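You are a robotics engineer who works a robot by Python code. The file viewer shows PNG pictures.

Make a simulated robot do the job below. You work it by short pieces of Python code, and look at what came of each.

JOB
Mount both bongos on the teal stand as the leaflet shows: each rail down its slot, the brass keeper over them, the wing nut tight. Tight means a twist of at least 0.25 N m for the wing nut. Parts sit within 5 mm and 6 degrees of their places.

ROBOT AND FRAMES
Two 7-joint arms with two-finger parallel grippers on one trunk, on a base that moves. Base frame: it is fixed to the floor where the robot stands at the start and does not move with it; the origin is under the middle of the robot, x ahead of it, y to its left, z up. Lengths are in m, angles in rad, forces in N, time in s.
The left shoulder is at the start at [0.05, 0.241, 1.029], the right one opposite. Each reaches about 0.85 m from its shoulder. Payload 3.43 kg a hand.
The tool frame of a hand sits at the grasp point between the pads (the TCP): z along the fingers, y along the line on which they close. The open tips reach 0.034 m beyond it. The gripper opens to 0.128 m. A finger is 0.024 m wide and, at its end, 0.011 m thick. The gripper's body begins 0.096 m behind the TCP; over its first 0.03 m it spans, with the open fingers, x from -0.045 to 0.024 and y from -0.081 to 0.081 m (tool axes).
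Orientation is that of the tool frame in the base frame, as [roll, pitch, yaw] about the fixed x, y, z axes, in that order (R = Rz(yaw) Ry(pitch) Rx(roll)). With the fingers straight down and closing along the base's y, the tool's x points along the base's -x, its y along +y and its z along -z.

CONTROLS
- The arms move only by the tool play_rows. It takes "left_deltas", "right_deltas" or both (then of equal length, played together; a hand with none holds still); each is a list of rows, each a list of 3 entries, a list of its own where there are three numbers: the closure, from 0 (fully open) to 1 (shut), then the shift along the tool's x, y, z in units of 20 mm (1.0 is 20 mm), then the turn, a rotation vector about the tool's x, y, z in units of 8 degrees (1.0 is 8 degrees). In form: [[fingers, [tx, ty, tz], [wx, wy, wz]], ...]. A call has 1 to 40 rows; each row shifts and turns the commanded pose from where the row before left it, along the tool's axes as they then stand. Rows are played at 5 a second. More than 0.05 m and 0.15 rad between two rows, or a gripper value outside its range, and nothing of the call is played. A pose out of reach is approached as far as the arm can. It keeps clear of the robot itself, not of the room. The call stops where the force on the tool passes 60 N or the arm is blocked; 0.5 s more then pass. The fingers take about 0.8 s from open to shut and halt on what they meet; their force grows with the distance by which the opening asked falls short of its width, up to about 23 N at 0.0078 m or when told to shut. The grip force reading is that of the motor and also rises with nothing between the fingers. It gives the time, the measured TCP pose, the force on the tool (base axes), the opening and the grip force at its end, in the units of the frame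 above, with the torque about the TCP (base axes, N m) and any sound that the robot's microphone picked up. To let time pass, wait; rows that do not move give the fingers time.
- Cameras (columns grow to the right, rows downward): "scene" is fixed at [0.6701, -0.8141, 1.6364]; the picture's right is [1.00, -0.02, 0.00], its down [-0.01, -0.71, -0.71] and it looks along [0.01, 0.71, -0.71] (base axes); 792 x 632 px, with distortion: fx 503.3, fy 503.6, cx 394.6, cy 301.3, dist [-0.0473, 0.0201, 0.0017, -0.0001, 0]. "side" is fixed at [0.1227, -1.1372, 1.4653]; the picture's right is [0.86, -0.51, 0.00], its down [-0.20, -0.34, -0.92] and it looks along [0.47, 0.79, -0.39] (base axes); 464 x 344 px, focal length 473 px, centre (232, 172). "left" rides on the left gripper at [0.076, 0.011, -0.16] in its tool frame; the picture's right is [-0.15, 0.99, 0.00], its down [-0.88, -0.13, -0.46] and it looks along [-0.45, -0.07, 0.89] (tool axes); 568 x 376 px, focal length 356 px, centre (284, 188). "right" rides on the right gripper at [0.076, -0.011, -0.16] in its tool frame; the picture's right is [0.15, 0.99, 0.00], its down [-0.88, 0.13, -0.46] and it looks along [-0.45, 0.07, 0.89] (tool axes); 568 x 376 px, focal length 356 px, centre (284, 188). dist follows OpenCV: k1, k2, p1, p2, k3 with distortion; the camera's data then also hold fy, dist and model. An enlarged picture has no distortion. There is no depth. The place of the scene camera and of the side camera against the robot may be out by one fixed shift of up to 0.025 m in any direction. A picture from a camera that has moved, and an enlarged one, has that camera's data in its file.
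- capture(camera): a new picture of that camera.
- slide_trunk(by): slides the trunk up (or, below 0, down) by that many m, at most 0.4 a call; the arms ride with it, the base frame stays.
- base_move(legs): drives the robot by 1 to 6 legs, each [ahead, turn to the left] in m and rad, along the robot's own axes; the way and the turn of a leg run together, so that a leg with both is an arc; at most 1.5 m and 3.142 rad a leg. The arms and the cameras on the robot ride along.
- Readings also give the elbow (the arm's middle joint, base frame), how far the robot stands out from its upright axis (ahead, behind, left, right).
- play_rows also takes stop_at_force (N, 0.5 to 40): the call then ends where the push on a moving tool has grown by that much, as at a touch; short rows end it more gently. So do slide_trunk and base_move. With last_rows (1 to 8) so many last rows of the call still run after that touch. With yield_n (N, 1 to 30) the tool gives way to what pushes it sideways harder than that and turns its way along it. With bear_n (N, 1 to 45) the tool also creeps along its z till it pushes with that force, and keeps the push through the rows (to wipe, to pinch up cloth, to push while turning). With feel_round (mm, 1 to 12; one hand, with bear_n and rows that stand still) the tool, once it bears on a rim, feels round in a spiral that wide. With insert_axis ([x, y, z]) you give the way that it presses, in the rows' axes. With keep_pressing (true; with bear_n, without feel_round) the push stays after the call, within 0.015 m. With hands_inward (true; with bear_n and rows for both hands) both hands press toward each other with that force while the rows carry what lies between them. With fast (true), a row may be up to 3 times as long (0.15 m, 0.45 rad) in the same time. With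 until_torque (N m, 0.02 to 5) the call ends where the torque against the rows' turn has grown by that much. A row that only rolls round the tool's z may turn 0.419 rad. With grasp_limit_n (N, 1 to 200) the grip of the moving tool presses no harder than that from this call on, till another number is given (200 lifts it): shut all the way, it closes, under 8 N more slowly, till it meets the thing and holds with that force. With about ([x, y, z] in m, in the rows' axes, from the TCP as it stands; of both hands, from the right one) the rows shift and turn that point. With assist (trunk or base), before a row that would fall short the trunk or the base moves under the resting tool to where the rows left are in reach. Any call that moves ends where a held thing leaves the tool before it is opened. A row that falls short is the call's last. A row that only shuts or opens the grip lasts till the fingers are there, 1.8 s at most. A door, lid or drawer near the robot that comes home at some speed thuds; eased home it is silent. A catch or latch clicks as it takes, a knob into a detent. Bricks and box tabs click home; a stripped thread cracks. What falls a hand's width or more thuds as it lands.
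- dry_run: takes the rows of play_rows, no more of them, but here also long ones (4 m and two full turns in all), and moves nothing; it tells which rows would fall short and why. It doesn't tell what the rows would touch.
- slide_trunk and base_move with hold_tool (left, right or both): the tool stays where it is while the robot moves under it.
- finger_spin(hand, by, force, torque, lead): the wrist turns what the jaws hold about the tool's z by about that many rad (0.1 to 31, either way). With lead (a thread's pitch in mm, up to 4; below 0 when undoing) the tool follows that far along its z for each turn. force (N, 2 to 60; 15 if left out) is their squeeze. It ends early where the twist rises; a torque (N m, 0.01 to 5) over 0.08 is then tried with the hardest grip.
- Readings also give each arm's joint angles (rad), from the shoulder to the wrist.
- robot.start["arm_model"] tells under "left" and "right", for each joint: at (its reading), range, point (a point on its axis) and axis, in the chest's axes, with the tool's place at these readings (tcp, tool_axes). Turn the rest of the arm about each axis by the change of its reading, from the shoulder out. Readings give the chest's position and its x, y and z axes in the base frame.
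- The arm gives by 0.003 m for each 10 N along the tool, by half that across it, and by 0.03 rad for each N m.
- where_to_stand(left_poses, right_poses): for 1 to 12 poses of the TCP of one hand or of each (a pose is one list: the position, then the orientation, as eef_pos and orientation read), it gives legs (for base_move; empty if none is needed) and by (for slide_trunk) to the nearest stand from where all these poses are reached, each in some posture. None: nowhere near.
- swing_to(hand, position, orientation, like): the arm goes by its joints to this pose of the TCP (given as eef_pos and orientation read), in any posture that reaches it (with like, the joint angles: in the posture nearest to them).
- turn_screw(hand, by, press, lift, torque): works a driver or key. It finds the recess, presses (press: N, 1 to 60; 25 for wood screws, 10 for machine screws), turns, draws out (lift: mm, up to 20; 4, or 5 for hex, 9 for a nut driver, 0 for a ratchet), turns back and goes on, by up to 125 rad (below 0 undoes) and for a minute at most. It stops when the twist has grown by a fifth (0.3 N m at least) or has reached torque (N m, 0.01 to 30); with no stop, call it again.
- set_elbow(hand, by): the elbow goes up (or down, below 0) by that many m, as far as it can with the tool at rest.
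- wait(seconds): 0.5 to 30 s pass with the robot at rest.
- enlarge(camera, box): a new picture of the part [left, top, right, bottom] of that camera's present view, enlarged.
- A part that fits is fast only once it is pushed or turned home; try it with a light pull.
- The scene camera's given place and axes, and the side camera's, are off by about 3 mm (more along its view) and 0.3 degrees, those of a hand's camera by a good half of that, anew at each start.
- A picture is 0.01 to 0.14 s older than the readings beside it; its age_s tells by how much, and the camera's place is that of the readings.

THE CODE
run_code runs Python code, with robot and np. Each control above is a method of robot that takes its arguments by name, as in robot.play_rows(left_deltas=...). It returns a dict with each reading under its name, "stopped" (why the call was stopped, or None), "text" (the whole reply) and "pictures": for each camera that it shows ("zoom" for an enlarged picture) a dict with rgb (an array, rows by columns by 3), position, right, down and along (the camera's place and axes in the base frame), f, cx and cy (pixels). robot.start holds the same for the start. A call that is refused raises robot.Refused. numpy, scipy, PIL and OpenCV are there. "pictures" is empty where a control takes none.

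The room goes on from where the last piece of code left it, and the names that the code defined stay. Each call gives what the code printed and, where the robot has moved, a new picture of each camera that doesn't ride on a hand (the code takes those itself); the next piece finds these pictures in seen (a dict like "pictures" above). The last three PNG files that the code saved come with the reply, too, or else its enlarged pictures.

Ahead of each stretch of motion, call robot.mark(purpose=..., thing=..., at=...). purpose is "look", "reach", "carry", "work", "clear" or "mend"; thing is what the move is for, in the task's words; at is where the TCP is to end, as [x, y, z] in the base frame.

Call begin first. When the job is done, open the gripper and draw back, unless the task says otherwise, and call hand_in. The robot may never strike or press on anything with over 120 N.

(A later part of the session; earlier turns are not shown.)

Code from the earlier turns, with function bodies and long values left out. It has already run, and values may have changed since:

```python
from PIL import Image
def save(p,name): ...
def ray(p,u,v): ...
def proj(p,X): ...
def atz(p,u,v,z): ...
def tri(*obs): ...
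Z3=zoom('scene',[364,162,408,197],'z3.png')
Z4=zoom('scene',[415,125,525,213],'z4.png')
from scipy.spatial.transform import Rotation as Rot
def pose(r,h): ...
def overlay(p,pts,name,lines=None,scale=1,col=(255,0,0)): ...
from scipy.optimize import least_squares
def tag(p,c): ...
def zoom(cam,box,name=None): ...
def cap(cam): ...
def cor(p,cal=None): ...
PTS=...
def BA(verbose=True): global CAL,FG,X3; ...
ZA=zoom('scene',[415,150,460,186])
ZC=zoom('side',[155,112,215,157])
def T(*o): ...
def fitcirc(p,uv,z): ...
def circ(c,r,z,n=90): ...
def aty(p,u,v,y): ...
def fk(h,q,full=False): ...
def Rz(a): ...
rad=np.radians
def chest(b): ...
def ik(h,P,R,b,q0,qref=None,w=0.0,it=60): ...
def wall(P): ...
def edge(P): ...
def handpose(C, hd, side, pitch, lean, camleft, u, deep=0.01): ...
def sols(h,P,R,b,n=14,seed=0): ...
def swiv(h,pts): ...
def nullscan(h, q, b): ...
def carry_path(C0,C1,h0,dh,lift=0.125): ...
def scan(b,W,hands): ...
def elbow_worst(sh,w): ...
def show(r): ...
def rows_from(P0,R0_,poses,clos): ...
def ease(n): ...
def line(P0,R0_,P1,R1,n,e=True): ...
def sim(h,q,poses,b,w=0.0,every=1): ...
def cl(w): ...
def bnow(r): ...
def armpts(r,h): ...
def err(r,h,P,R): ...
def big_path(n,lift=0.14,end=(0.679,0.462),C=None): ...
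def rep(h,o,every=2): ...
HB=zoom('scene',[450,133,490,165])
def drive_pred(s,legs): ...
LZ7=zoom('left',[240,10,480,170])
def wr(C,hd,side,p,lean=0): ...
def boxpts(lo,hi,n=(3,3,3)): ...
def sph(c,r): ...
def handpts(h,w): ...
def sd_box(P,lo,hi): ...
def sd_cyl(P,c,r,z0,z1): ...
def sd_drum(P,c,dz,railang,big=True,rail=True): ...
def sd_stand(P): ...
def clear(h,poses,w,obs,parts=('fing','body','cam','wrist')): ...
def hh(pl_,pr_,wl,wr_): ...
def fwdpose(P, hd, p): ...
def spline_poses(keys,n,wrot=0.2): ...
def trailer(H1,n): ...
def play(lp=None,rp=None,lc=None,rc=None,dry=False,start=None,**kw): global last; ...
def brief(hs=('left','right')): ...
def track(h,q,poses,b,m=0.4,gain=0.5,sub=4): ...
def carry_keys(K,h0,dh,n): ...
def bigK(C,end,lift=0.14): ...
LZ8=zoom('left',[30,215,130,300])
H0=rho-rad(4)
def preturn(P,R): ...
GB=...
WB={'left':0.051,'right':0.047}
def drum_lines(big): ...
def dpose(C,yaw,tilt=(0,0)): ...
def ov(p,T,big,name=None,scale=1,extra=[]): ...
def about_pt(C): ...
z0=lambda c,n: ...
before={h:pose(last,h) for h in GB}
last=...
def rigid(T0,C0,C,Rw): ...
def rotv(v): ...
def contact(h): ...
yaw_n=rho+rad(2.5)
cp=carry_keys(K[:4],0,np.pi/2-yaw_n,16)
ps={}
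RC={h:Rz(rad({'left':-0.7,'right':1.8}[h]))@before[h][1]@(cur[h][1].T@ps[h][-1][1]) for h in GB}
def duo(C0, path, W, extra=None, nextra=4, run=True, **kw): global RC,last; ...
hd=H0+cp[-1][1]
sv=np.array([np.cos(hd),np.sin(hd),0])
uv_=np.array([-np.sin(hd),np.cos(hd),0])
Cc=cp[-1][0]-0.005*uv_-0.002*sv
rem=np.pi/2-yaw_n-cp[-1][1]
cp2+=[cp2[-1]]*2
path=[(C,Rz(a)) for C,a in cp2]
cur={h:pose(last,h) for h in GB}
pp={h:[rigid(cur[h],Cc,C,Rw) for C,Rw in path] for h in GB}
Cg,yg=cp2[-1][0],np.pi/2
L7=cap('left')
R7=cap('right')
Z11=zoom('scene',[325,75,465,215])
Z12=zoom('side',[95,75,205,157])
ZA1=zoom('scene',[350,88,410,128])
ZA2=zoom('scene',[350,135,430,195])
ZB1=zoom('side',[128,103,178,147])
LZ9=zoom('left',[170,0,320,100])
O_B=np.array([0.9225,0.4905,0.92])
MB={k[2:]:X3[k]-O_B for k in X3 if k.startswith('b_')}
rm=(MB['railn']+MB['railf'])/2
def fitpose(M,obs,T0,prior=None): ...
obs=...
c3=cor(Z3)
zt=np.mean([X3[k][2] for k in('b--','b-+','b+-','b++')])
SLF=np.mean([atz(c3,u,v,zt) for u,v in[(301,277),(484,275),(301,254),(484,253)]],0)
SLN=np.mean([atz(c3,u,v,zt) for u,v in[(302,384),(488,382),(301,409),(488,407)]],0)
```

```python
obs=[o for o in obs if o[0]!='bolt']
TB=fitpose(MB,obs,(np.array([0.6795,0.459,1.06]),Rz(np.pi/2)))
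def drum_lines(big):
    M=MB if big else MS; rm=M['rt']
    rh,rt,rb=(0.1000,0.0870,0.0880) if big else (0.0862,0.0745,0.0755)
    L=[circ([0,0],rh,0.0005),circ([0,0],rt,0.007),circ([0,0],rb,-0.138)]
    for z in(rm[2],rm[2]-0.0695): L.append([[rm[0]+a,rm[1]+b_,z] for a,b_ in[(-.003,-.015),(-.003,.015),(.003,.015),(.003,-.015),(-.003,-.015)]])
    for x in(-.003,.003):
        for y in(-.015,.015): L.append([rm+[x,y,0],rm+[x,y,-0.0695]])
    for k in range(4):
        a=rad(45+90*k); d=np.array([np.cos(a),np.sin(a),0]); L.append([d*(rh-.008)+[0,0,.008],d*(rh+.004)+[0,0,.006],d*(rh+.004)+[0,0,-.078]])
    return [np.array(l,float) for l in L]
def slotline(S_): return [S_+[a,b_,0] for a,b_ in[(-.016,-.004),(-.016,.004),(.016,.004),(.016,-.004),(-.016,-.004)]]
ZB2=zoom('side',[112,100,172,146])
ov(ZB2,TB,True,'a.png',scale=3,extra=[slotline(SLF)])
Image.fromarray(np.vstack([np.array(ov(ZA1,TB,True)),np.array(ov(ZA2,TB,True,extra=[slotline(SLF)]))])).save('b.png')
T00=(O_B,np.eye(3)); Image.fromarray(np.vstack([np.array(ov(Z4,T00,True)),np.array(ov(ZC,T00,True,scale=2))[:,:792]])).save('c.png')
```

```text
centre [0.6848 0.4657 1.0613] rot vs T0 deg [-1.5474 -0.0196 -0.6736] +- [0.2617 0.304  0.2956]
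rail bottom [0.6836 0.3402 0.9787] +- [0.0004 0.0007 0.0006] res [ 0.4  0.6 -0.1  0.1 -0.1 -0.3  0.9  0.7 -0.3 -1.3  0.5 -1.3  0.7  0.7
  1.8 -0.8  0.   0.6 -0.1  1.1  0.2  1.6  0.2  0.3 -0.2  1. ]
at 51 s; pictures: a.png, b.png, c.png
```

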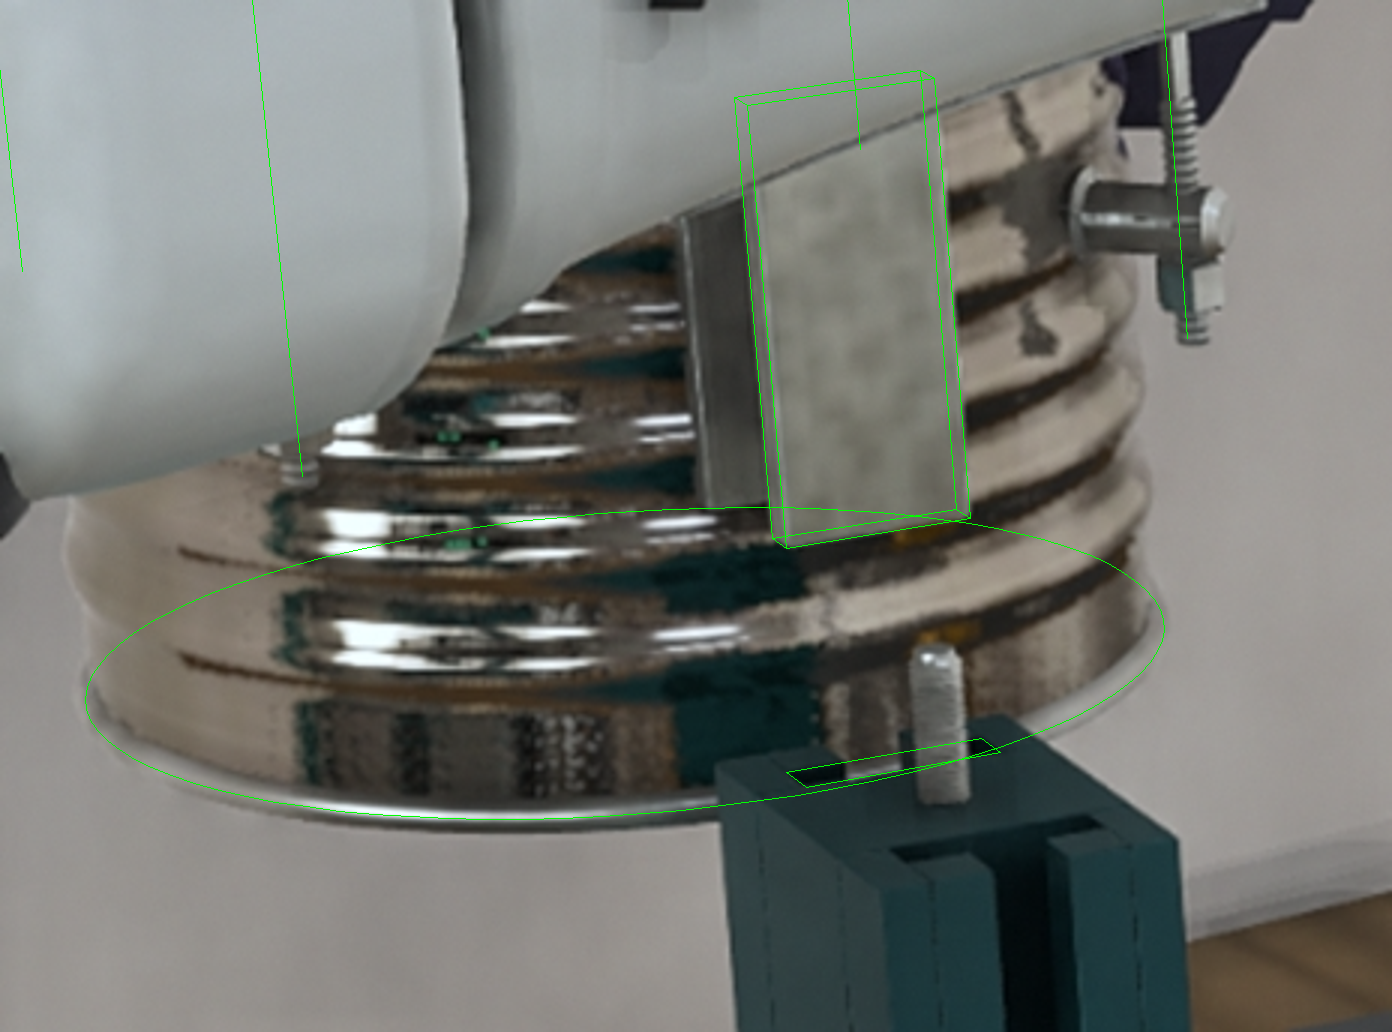

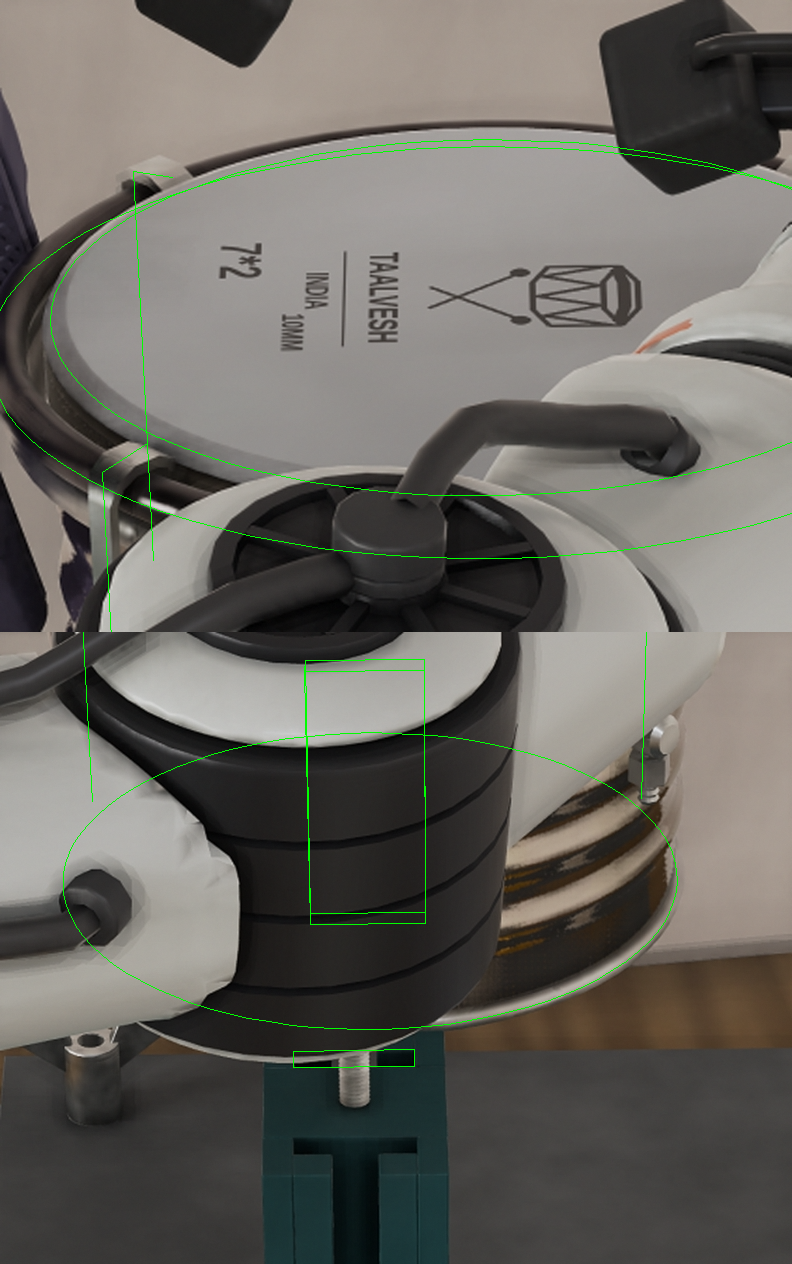

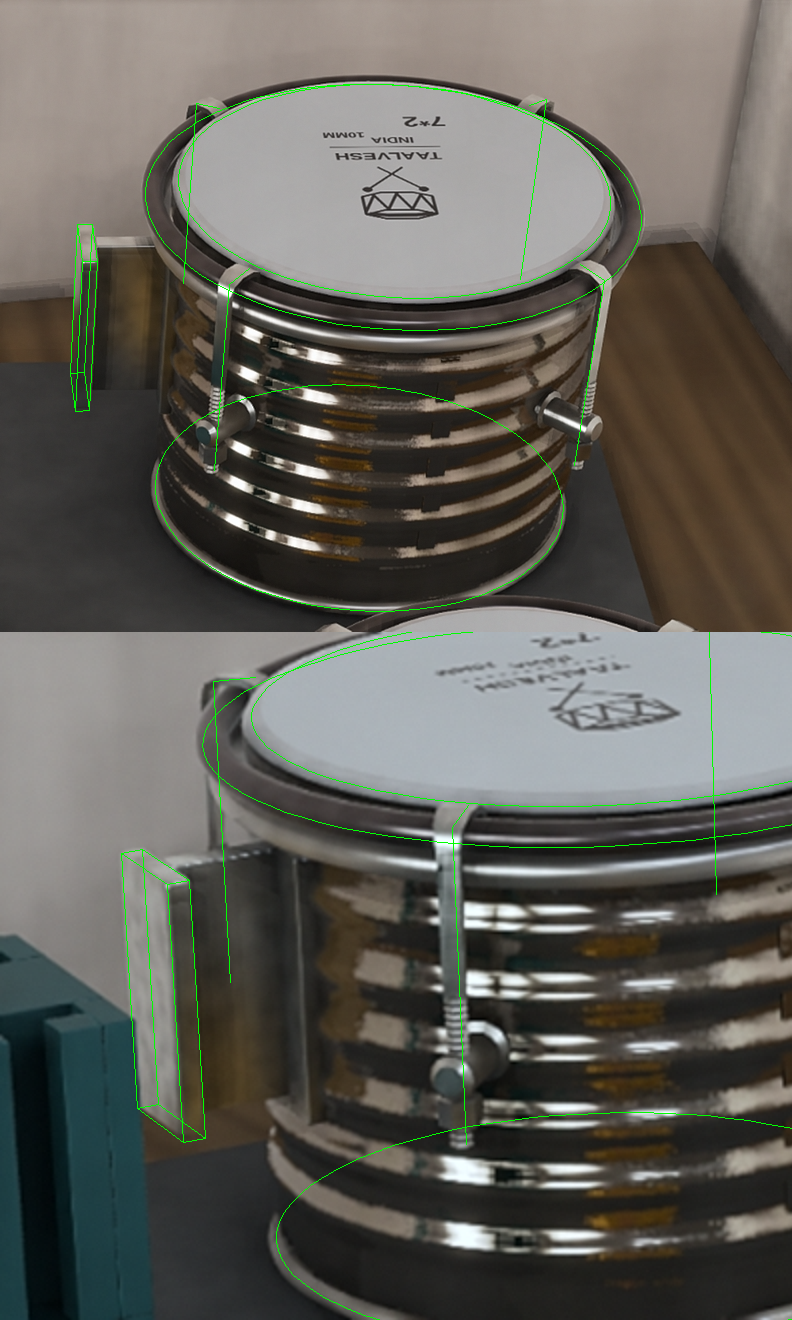

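```python
RH=0.0677
for s,n in((1,'ro+'),(-1,'ro-')): MB[n]=np.array([rm[0]-0.003,rm[1]+s*0.0148,rm[2]-RH])
MB['rb']=np.array([rm[0],rm[1],rm[2]-RH])
def drum_lines(big):
    M=MB if big else MS; rm=M['rt']
    rh,rt,rb=(0.1010,0.0885,0.0890) if big else (0.0868,0.0750,0.0760)
    L=[circ([0,0],rh,0.002),circ([0,0],rt,0.0075),circ([0,0],rb,-0.139)]
    for z in(rm[2],rm[2]-RH): L.append([[rm[0]+a,rm[1]+b_,z] for a,b_ in[(-.003,-.015),(-.003,.015),(.003,.015),(.003,-.015),(-.003,-.015)]])
    for x in(-.003,.003):
        for y in(-.015,.015): L.append([rm+[x,y,0],rm+[x,y,-RH]])
    for k in range(4):
        a=rad(45+90*k); d=np.array([np.cos(a),np.sin(a),0]); L.append([d*(rh-.008)+[0,0,.008],d*(rh+.003)+[0,0,.006],d*(rh+.003)+[0,0,-.078]])
    return [np.array(l,float) for l in L]
TB=fitpose(MB,obs,(np.array([0.6795,0.459,1.06]),Rz(np.pi/2)))
def goto(T,Tt,n,hold=2):
    rv=Rot.from_matrix(Tt[1]@T[1].T).as_rotvec(); p=[(T[0]+(Tt[0]-T[0])*t,rotv(rv*t)) for t in ease(n)]; return p+[p[-1]]*hold
def target(M,S_,dz,yaw): R=Rz(yaw); return (S_+[0,0,dz]-R@M['rb'],R)
Tt=target(MB,SLF,0.006,np.pi/2); print(Tt[0])
REL={h:(pose(last,h)[1].T@(TB[0]-pose(last,h)[0]),pose(last,h)[1].T@TB[1]) for h in GB}
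def est():
    o=[(pose(last,h)[0]+pose(last,h)[1]@REL[h][0],pose(last,h)[1]@REL[h][1]) for h in REL]
    return (o[0][0]+o[1][0])/2,Rot.from_matrix(np.array([o[0][1],o[1][1]])).mean().as_matrix()
robot.mark(purpose='carry',thing='large bongo',at=[0.787,0.46,0.945])
duo(TB[0],goto(TB,Tt,6),WB,bear_n=33,hands_inward=True); brief()
Te=est(); print('est',Te[0],np.degrees(Rot.from_matrix(Te[1]@Rz(np.pi/2).T).as_rotvec()),Te[0]+Te[1]@MB['rb'])
ZA1=zoom('scene',[350,94,410,134]); ZA2=zoom('scene',[350,135,430,195])
Image.fromarray(np.vstack([ZA1['rgb'],ZA2['rgb']])).save('a.png')
ZB1=zoom('side',[128,108,178,150]); overlay(ZB1,None,'b.png',scale=3)
LZ9=zoom('left',[170,0,320,100]); overlay(LZ9,None,'c.png',scale=2)
```

```text
centre [0.6849 0.466  1.0612] rot vs T0 deg [-0.8326 -0.3239 -0.7085] +- [0.2647 0.3061 0.2976]
rail bottom [0.684  0.3416 0.9788] +- [0.0004 0.0008 0.0006] res [ 0.4  0.1 -0.1  0.4 -0.  -0.4  0.9  0.3 -0.3 -0.3  0.5 -0.5  1.2  0.9
  1.6 -0.3 -0.2 -0.1 -0.3  0.2 -0.   1.7 -0.2  0.4  0.1  1.1]
[0.6792 0.45   1.0354]
t 52.6 stopped None chest [0.2198, 0.0917, 1.1827]
left [0.5727, 0.4715, 1.0186] F [-33.6, 8.7, -2.4] T [-0.16, -0.7, 0.19] w 0.0522 g 2.8 q [2.131, 0.232, -2.136, 1.813, -1.609, 1.52, 0.827] sw 39 wallE 0.115
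right [0.7866, 0.4599, 1.0193] F [33.9, -8.1, -6.8] T [0.29, 0.18, 1.22] w 0.0486 g 4.9 q [1.504, 0.239, -1.443, 0.915, -1.232, 0.887, -2.032] sw -7 wallE 0.650
  > stops so far: 2, the hardest at 66 N
est [0.6793 0.4499 1.0343] [ 0.1986 -0.0515  0.0325] [0.6797 0.327  0.9497]
at 53 s; pictures: scene, side, a.png, b.png, c.png
```

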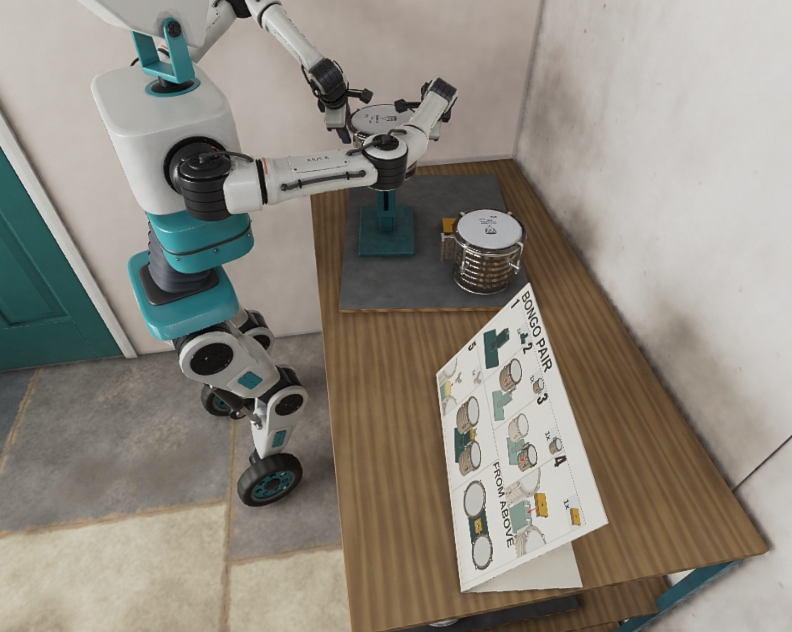

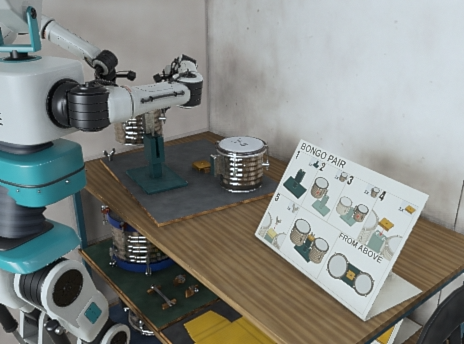

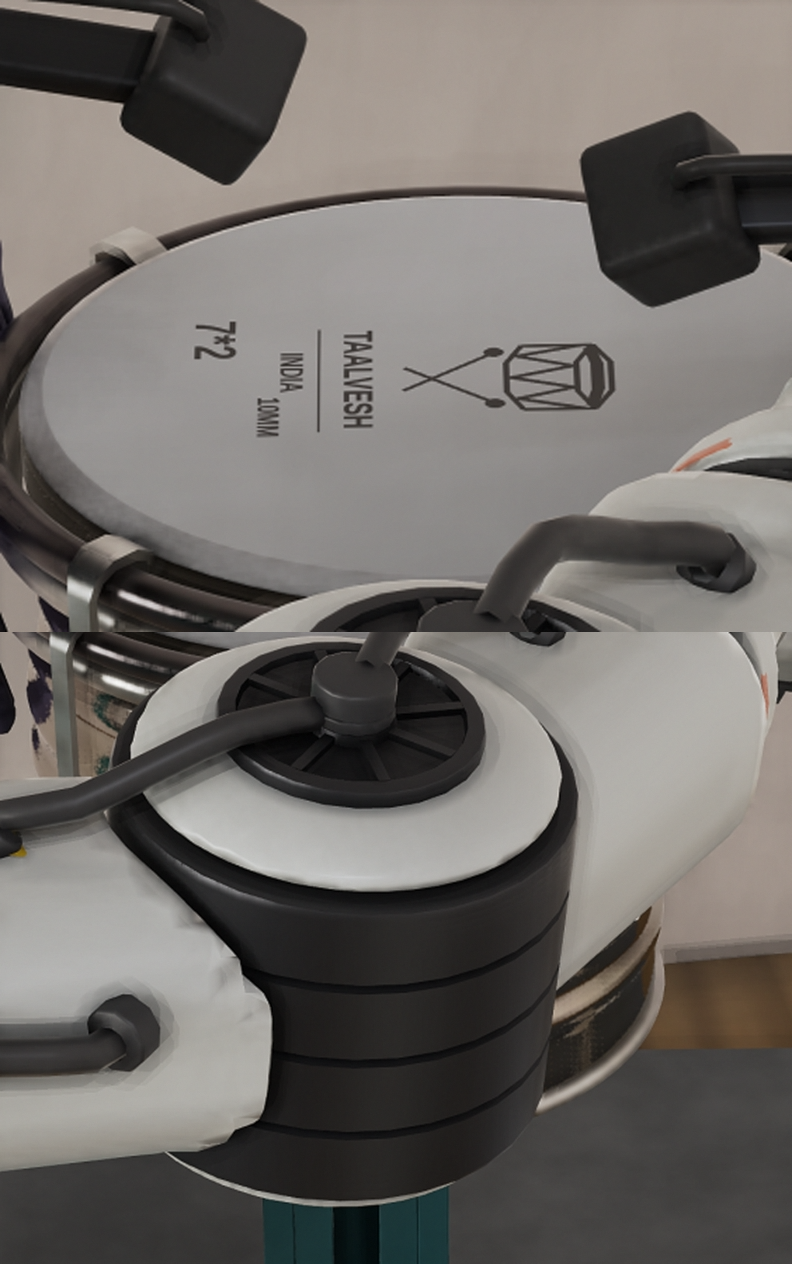

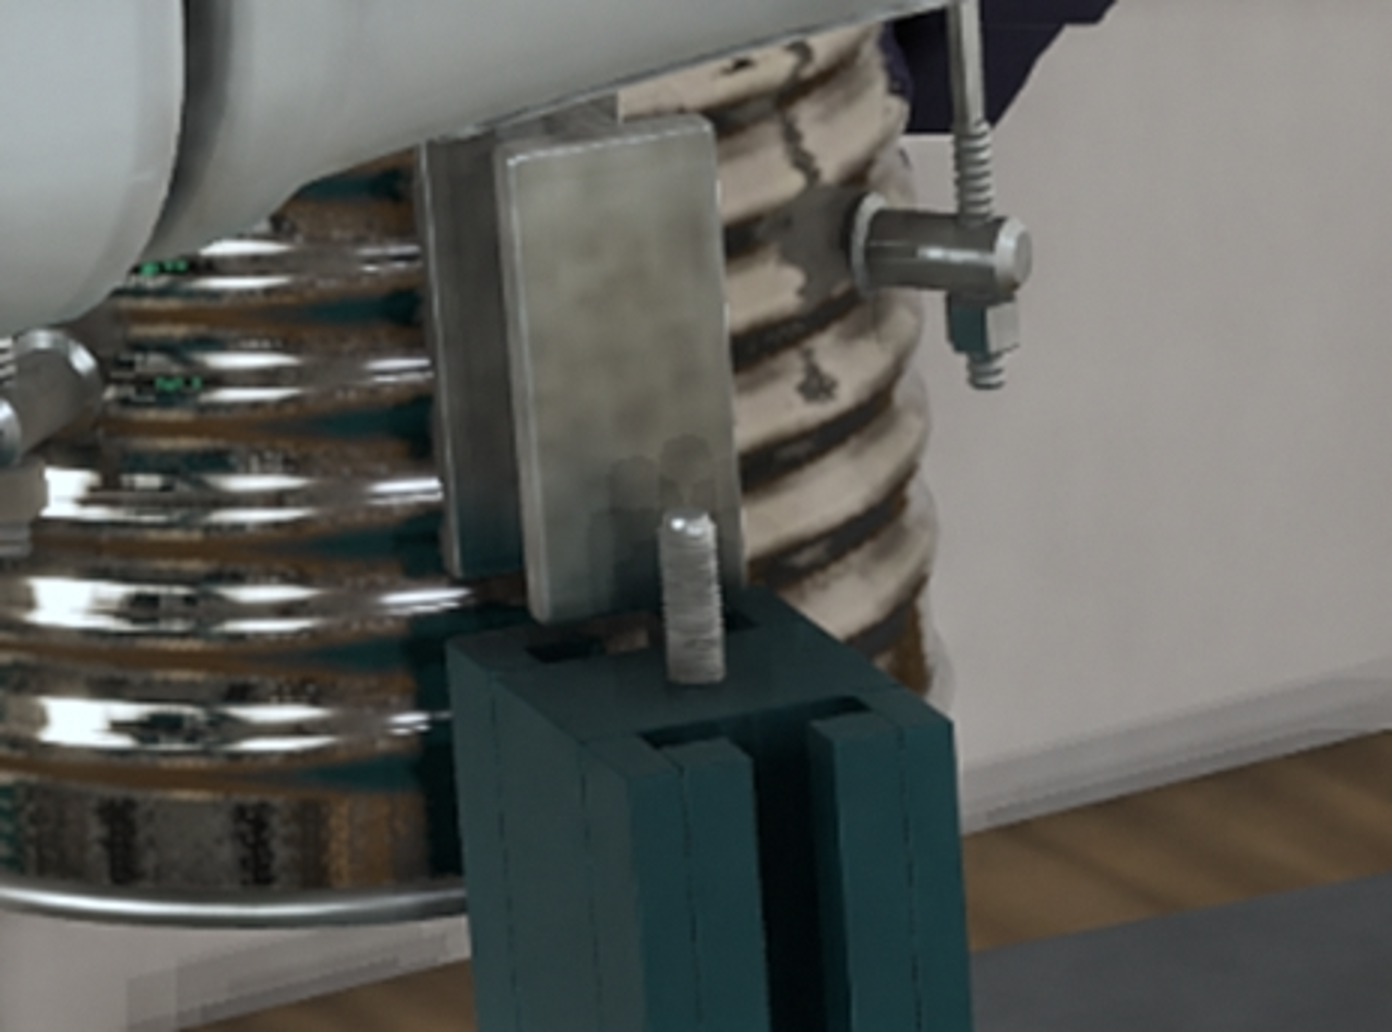

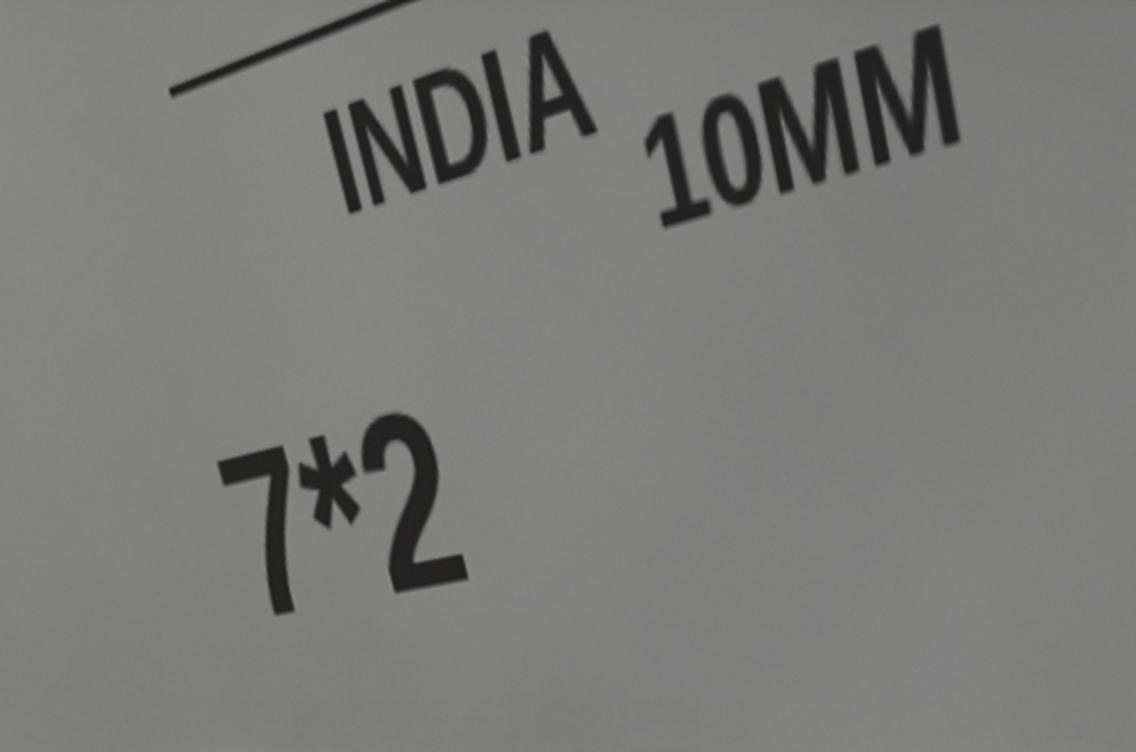

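```python
for s,n in((1,'rto+'),(-1,'rto-')): MB[n]=np.array([rm[0]-0.003,rm[1]+s*0.0148,rm[2]])
obs=[('dot+',ZA1,493.5,352.5,2),('dot-',ZA1,495.5,403.5,2),('star',ZA1,224,341,2),('line+',ZA1,319.5,330,2),('line-',ZA1,318.5,432,2),('mm',ZA1,258,436,3),
 ('lug',ZB1,1019/3,255/3,1.5),('ro+',ZB1,546/3,624/3,1.5),('ro-',ZB1,747/3,590/3,2),('rto+',ZB1,511/3,156/3,1.5),('rto-',ZB1,714/3,123/3,1.5),
 ('star',LZ9,163.5,241.5,5),('line+',LZ9,85,46.5,5),('mm',LZ9,480,71,6)]
TB2=fitpose(MB,obs,(Te[0],Rz(np.pi/2))); print(SLF)
ov(ZB1,TB2,True,'a.png',scale=3,extra=[slotline(SLF)]);
```

```text
centre [0.6792 0.4486 1.0357] rot vs T0 deg [-0.0257  0.0909 -0.1937] +- [0.2024 0.2946 0.2273]
rail bottom [0.6788 0.3254 0.9516] +- [0.0005 0.0008 0.0005] res [ 0.5  0.8 -0.4  0.9 -0.3 -0.7  0.6  0.4 -0.3  0.1 -0.2 -0.2  2.4  0.1
  0.4 -0.3 -0.2 -0.3  0.3 -0.  -0.   0.4 -0.8  1.7 -1.  -0.  -0.2  0.7]
[0.6795 0.3268 0.9452]
at 53 s; pictures: a.png
```

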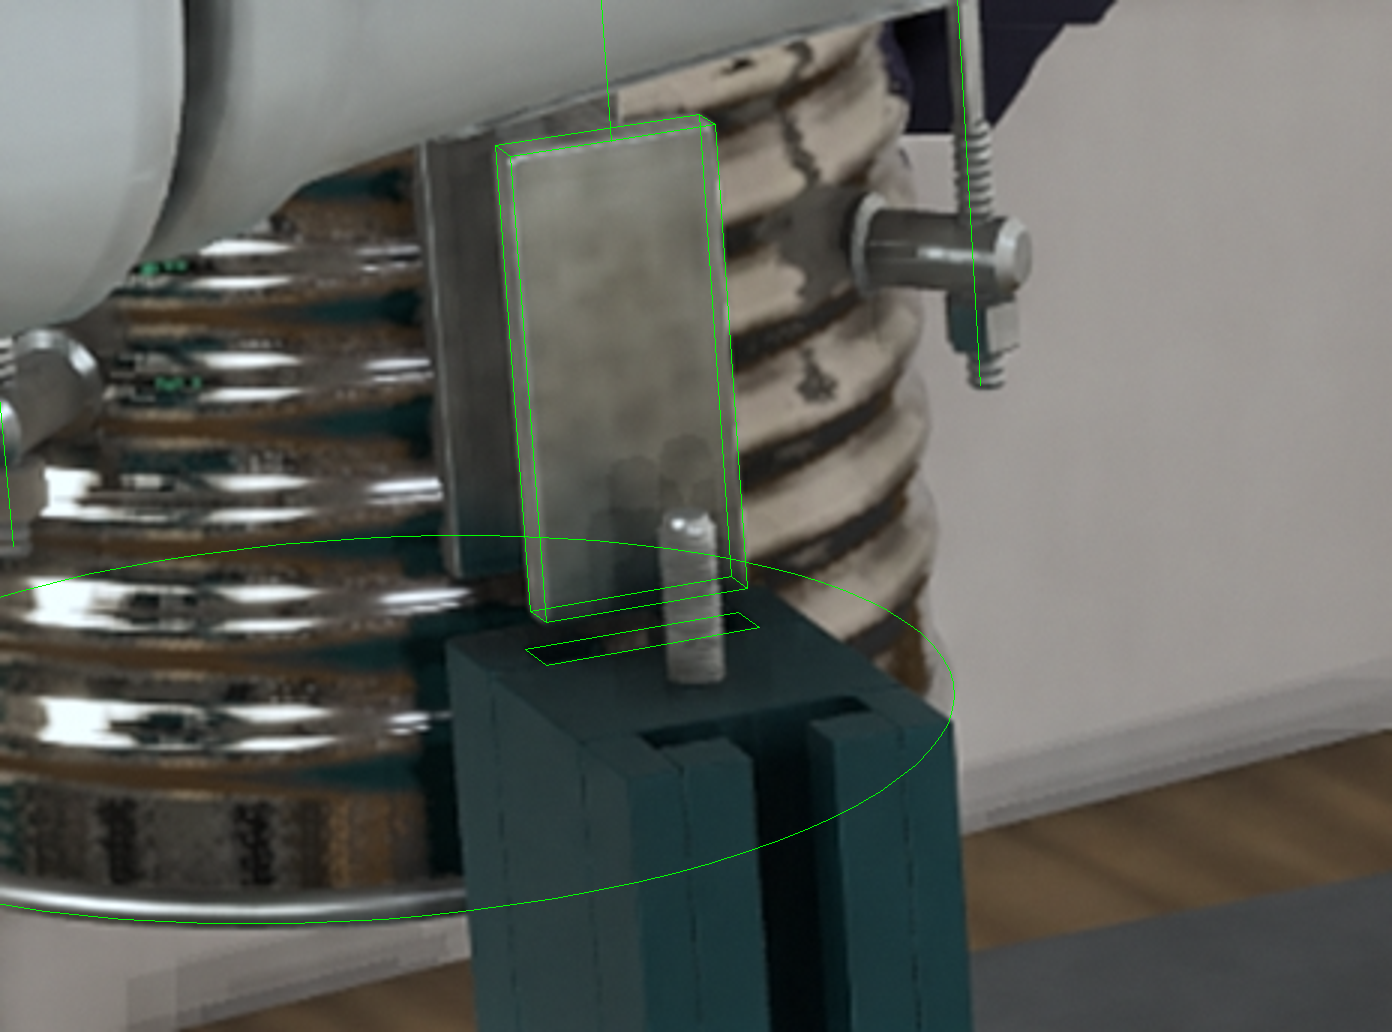

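```python
REL={h:(pose(last,h)[1].T@(TB2[0]-pose(last,h)[0]),pose(last,h)[1].T@TB2[1]) for h in GB}
def load():
    Te=est(); F=sum(np.array(last[h+'_force']) for h in GB); Tq=sum(np.array(last[h+'_wrist_torque'])+np.cross(pose(last,h)[0]-Te[0],last[h+'_force']) for h in GB)
    return F,Tq
def status(M,yaw):
    Te=est(); F,Tq=load(); print('t',last['time'],last['stopped'],'rail',Te[0]+Te[1]@M['rb'],'tilt',np.round(np.degrees(Rot.from_matrix(Te[1]@Rz(yaw).T).as_rotvec()),2),'F',np.round(F,1),'T',np.round(Tq,2),'sq',last['left_force'],[l for l in last['text'].split('\n') if 'sound' in l or 'heard' in l])
status(MB,np.pi/2)
def shift(d,n,W,rv=(0,0,0),hold=3,pre=None,sq=33):
    C=est()[0]; p=[]
    if pre is not None: p=[(C+np.array(pre),np.eye(3))]; C1=C+np.array(pre)
    else: C1=C
    p+=[(C1+np.array(d)*t,rotv(np.radians(rv)*t)) for t in ease(n)]; p+=[p[-1]]*hold
    return duo(C,p,W,bear_n=sq,hands_inward=True)
shift([0,0,-0.0088],4,WB,pre=[0.0004,0.0009,0]); status(MB,np.pi/2)
ZB1=zoom('side',[128,108,178,150]); ov(ZB1,est(),True,'a.png',scale=3,extra=[slotline(SLF)]); overlay(ZB1,None,'b.png',scale=3);
```

```text
t 52.6 None rail [0.6788 0.3254 0.9516] tilt [-0.03  0.09 -0.19] F [ 0.3  0.6 -9.2] T [ 0.01 -0.03 -0.  ] sq [-33.6, 8.7, -2.4] []
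t 54.4 None rail [0.6789 0.326  0.9433] tilt [-0.22  0.14 -0.23] F [ 0.4 -1.5 -9.6] T [-0.13  0.02  0.06] sq [-32.3, 7.8, -2.4] []
at 54 s; pictures: scene, side, a.png, b.png
```

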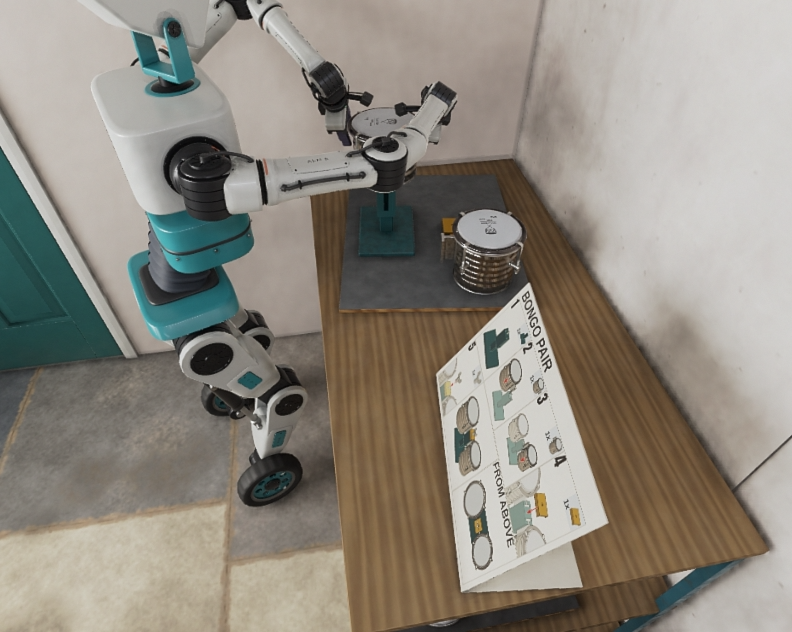

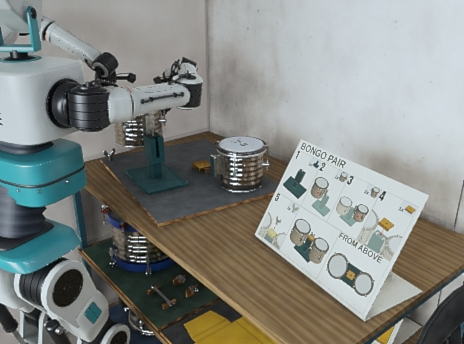

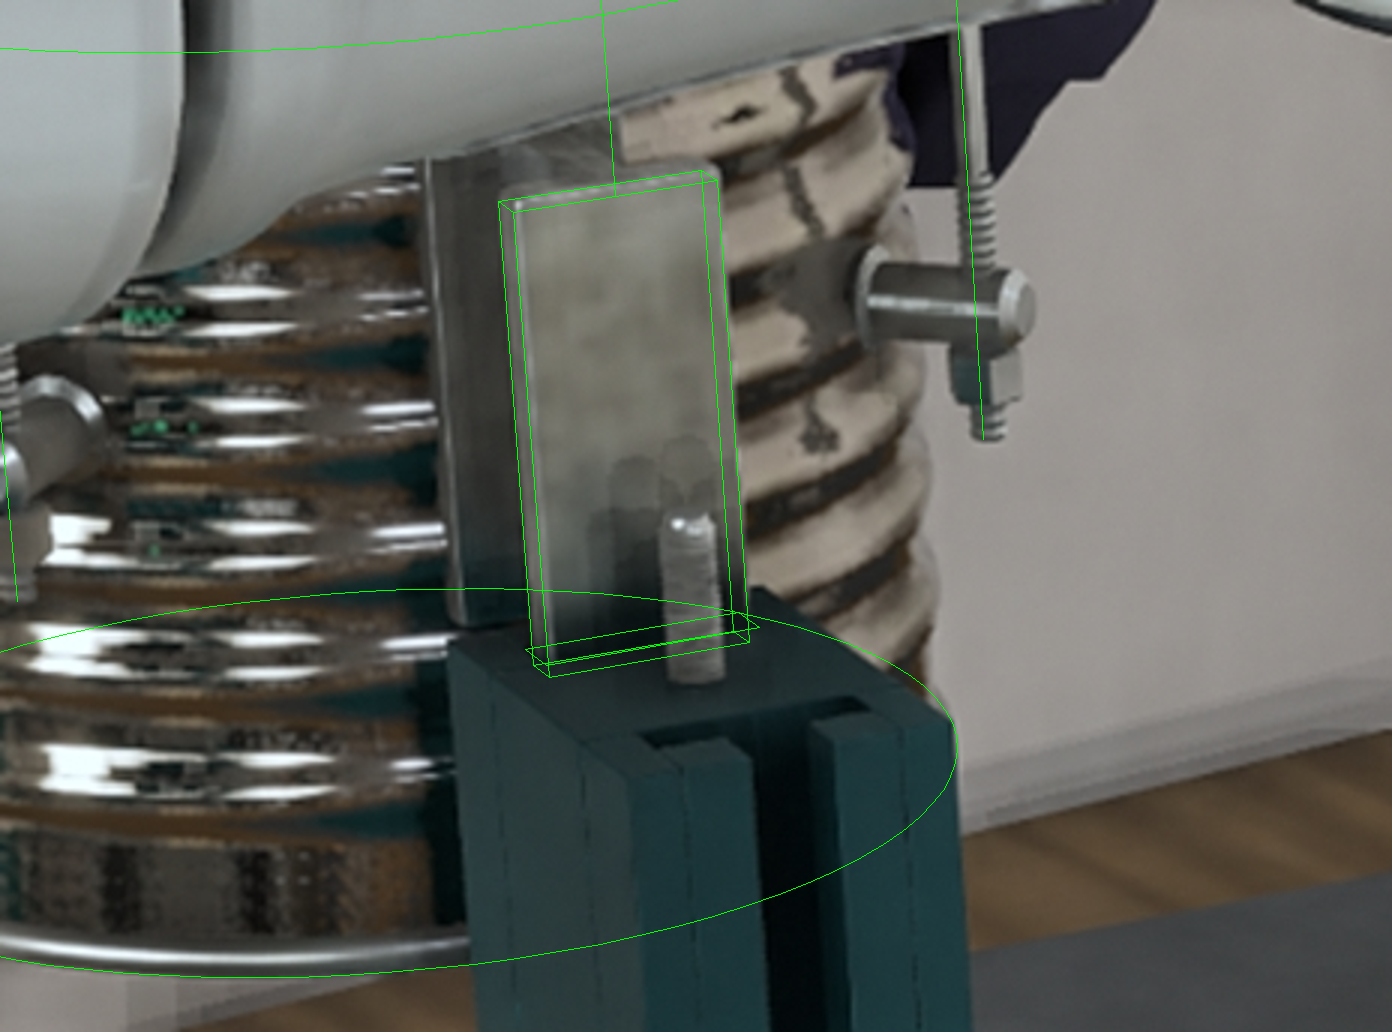

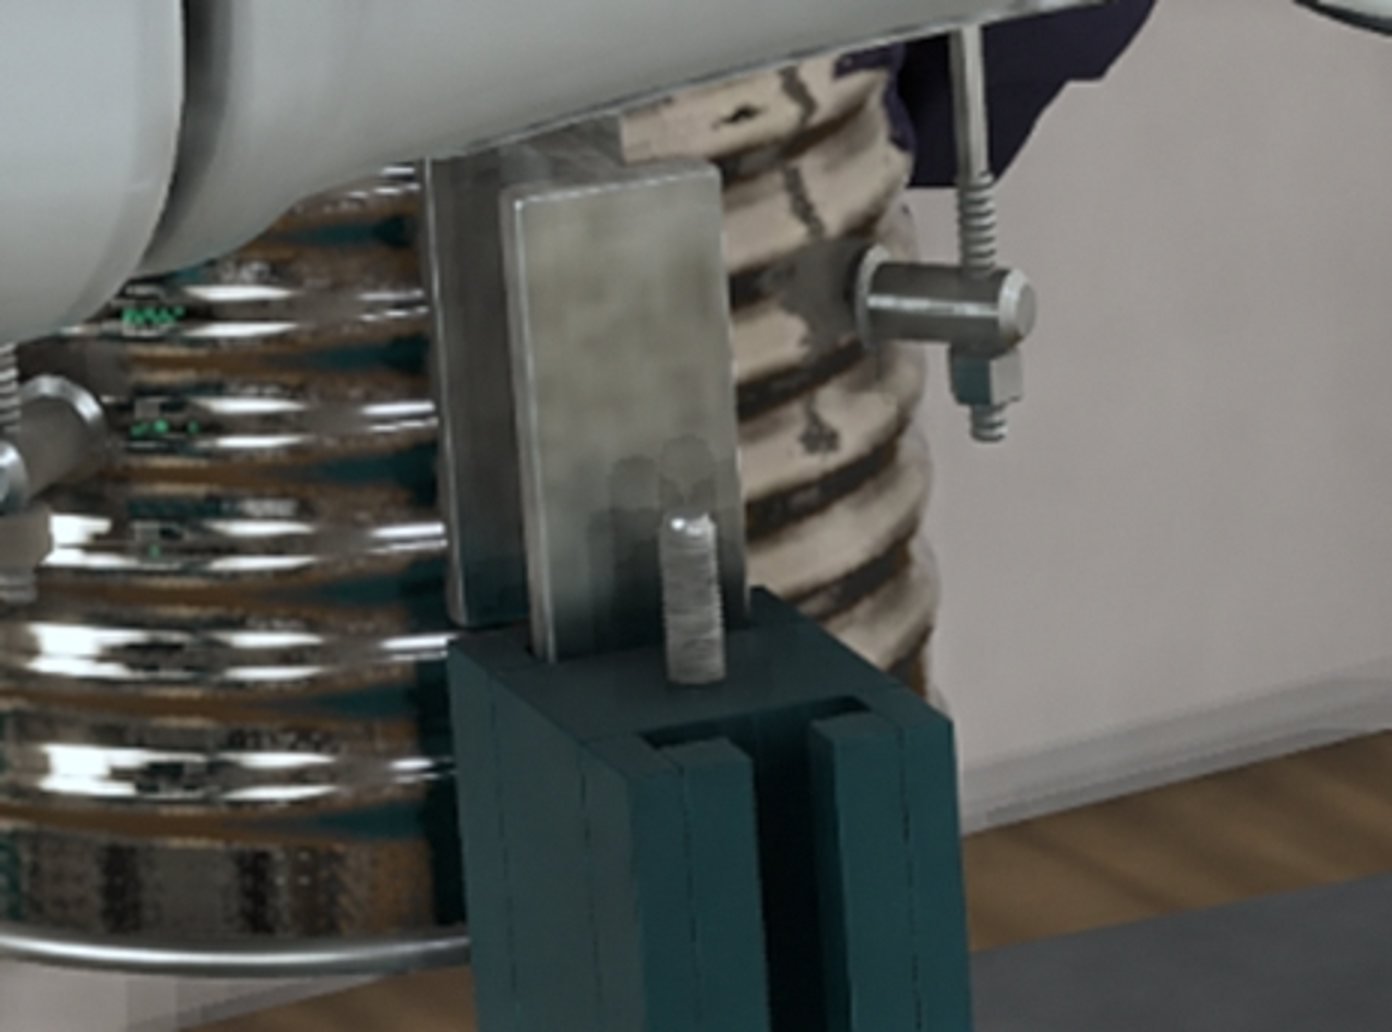

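```python
robot.mark(purpose='carry',thing='large bongo',at=[0.787,0.46,0.942])
for d,n in((0.005,2),(0.02,5),(0.035,7)):
    shift([0,0,-d],n,WB,hold=2); status(MB,np.pi/2); F,Tq=load()
    if F[2]>-6 or abs(Tq[0])>0.45 or np.hypot(F[0],F[1])>6: print('halt'); break
ZB1=zoom('side',[112,108,182,170]); ov(ZB1,est(),True,'a.png',scale=2,extra=[slotline(SLF)]); brief()
```

```text
t 55.4 None rail [0.6793 0.3254 0.9388] tilt [-0.08  0.1  -0.23] F [ -0.9  -0.7 -10.3] T [-0.08  0.23 -0.13] sq [-33.9, 9.0, -1.8] []
t 57.0 None rail [0.6792 0.3266 0.9187] tilt [-0.14  0.08 -0.15] F [-1.5 -0.7 -7.6] T [-0.15  0.02 -0.18] sq [-33.8, 9.0, -1.7] []
t 59.1 None rail [0.6758 0.3311 0.9   ] tilt [ 0.65 -0.12 -1.23] F [-3.5  8.  28.5] T [ 0.25 -0.02 -0.51] sq [-35.8, 8.4, 14.5] []
halt
t 59.1 stopped None chest [0.2172, 0.0896, 1.1825]
left [0.5719, 0.4708, 0.9599] F [-35.8, 8.4, 14.5] T [-0.33, -1.58, 0.16] w 0.0546 g 7.1 q [2.016, 0.202, -2.204, 1.833, -1.745, 1.449, 0.97] sw 38 wallE 0.118
right [0.7856, 0.4659, 0.9692] F [32.3, -0.4, 14.0] T [-0.06, 1.14, 0.05] w 0.05 g 6.1 q [1.403, 0.213, -1.44, 0.866, -1.236, 0.805, -2.063] sw -9 wallE 0.645
  > stops so far: 2, the hardest at 66 N
at 59 s; pictures: scene, side, a.png
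```

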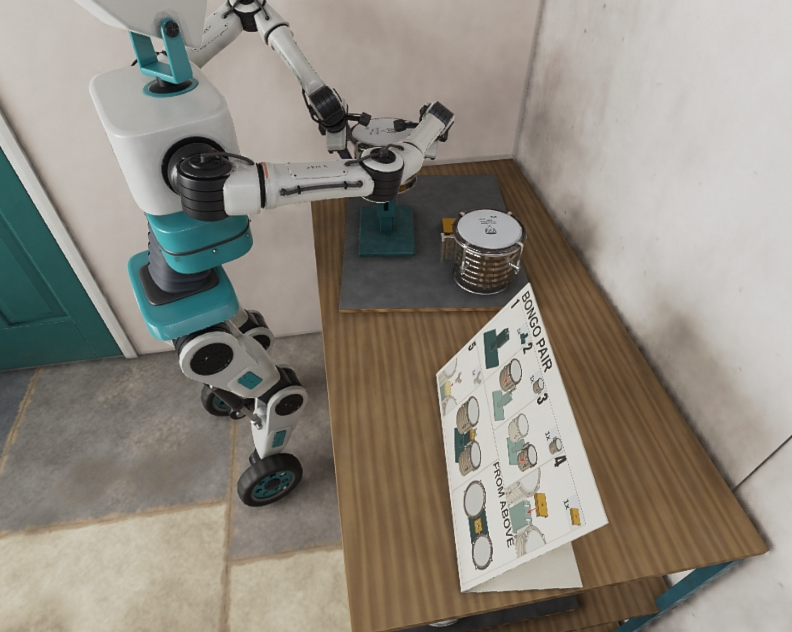

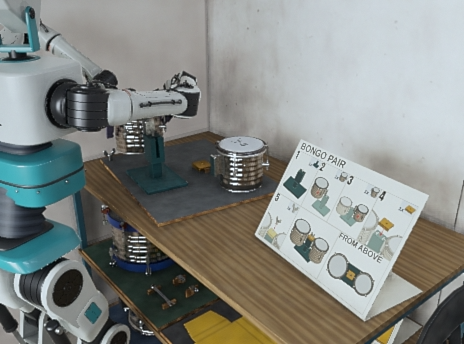

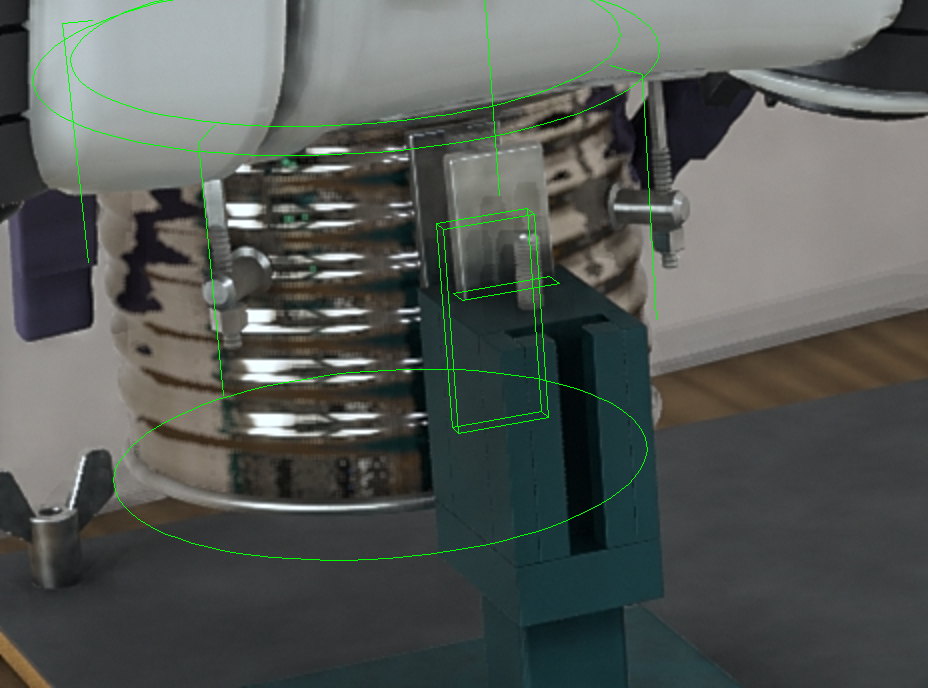

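```python
robot.mark(purpose='mend',thing='large bongo',at=[0.787,0.46,0.972])
shift([0,0,0.0145],4,WB,hold=2); status(MB,np.pi/2); brief()
ZA1=zoom('scene',[350,105,410,145],'a.png')
ZB1=zoom('side',[120,112,178,156]); overlay(ZB1,None,'b.png',scale=3)
L7=cap('left'); R7=cap('right'); Image.fromarray(np.vstack([np.array(overlay(L7,None,None,scale=2))[:600],np.array(overlay(R7,None,None,scale=2))[:600]])).save('c.png')
```

```text
t 60.6 None rail [0.6745 0.3287 0.9017] tilt [ 0.2   0.71 -1.41] F [ -2.1  -0.9 -10.4] T [-0.1   0.12 -0.13] sq [-33.2, 1.5, -4.5] []
t 60.6 stopped None chest [0.2203, 0.0899, 1.1816]
left [0.5724, 0.469, 0.9644] F [-33.2, 1.5, -4.5] T [-0.12, -1.32, 0.01] w 0.0508 g 0.0 q [2.03, 0.202, -2.19, 1.834, -1.721, 1.461, 0.944] sw 38 wallE 0.119
right [0.7854, 0.4652, 0.9678] F [31.1, -2.4, -5.9] T [0.19, 1.13, 0.12] w 0.0469 g 0.0 q [1.41, 0.22, -1.443, 0.878, -1.241, 0.819, -2.051] sw -9 wallE 0.647
  > stops so far: 2, the hardest at 66 N
at 61 s; pictures: scene, side, a.png, b.png, c.png
```

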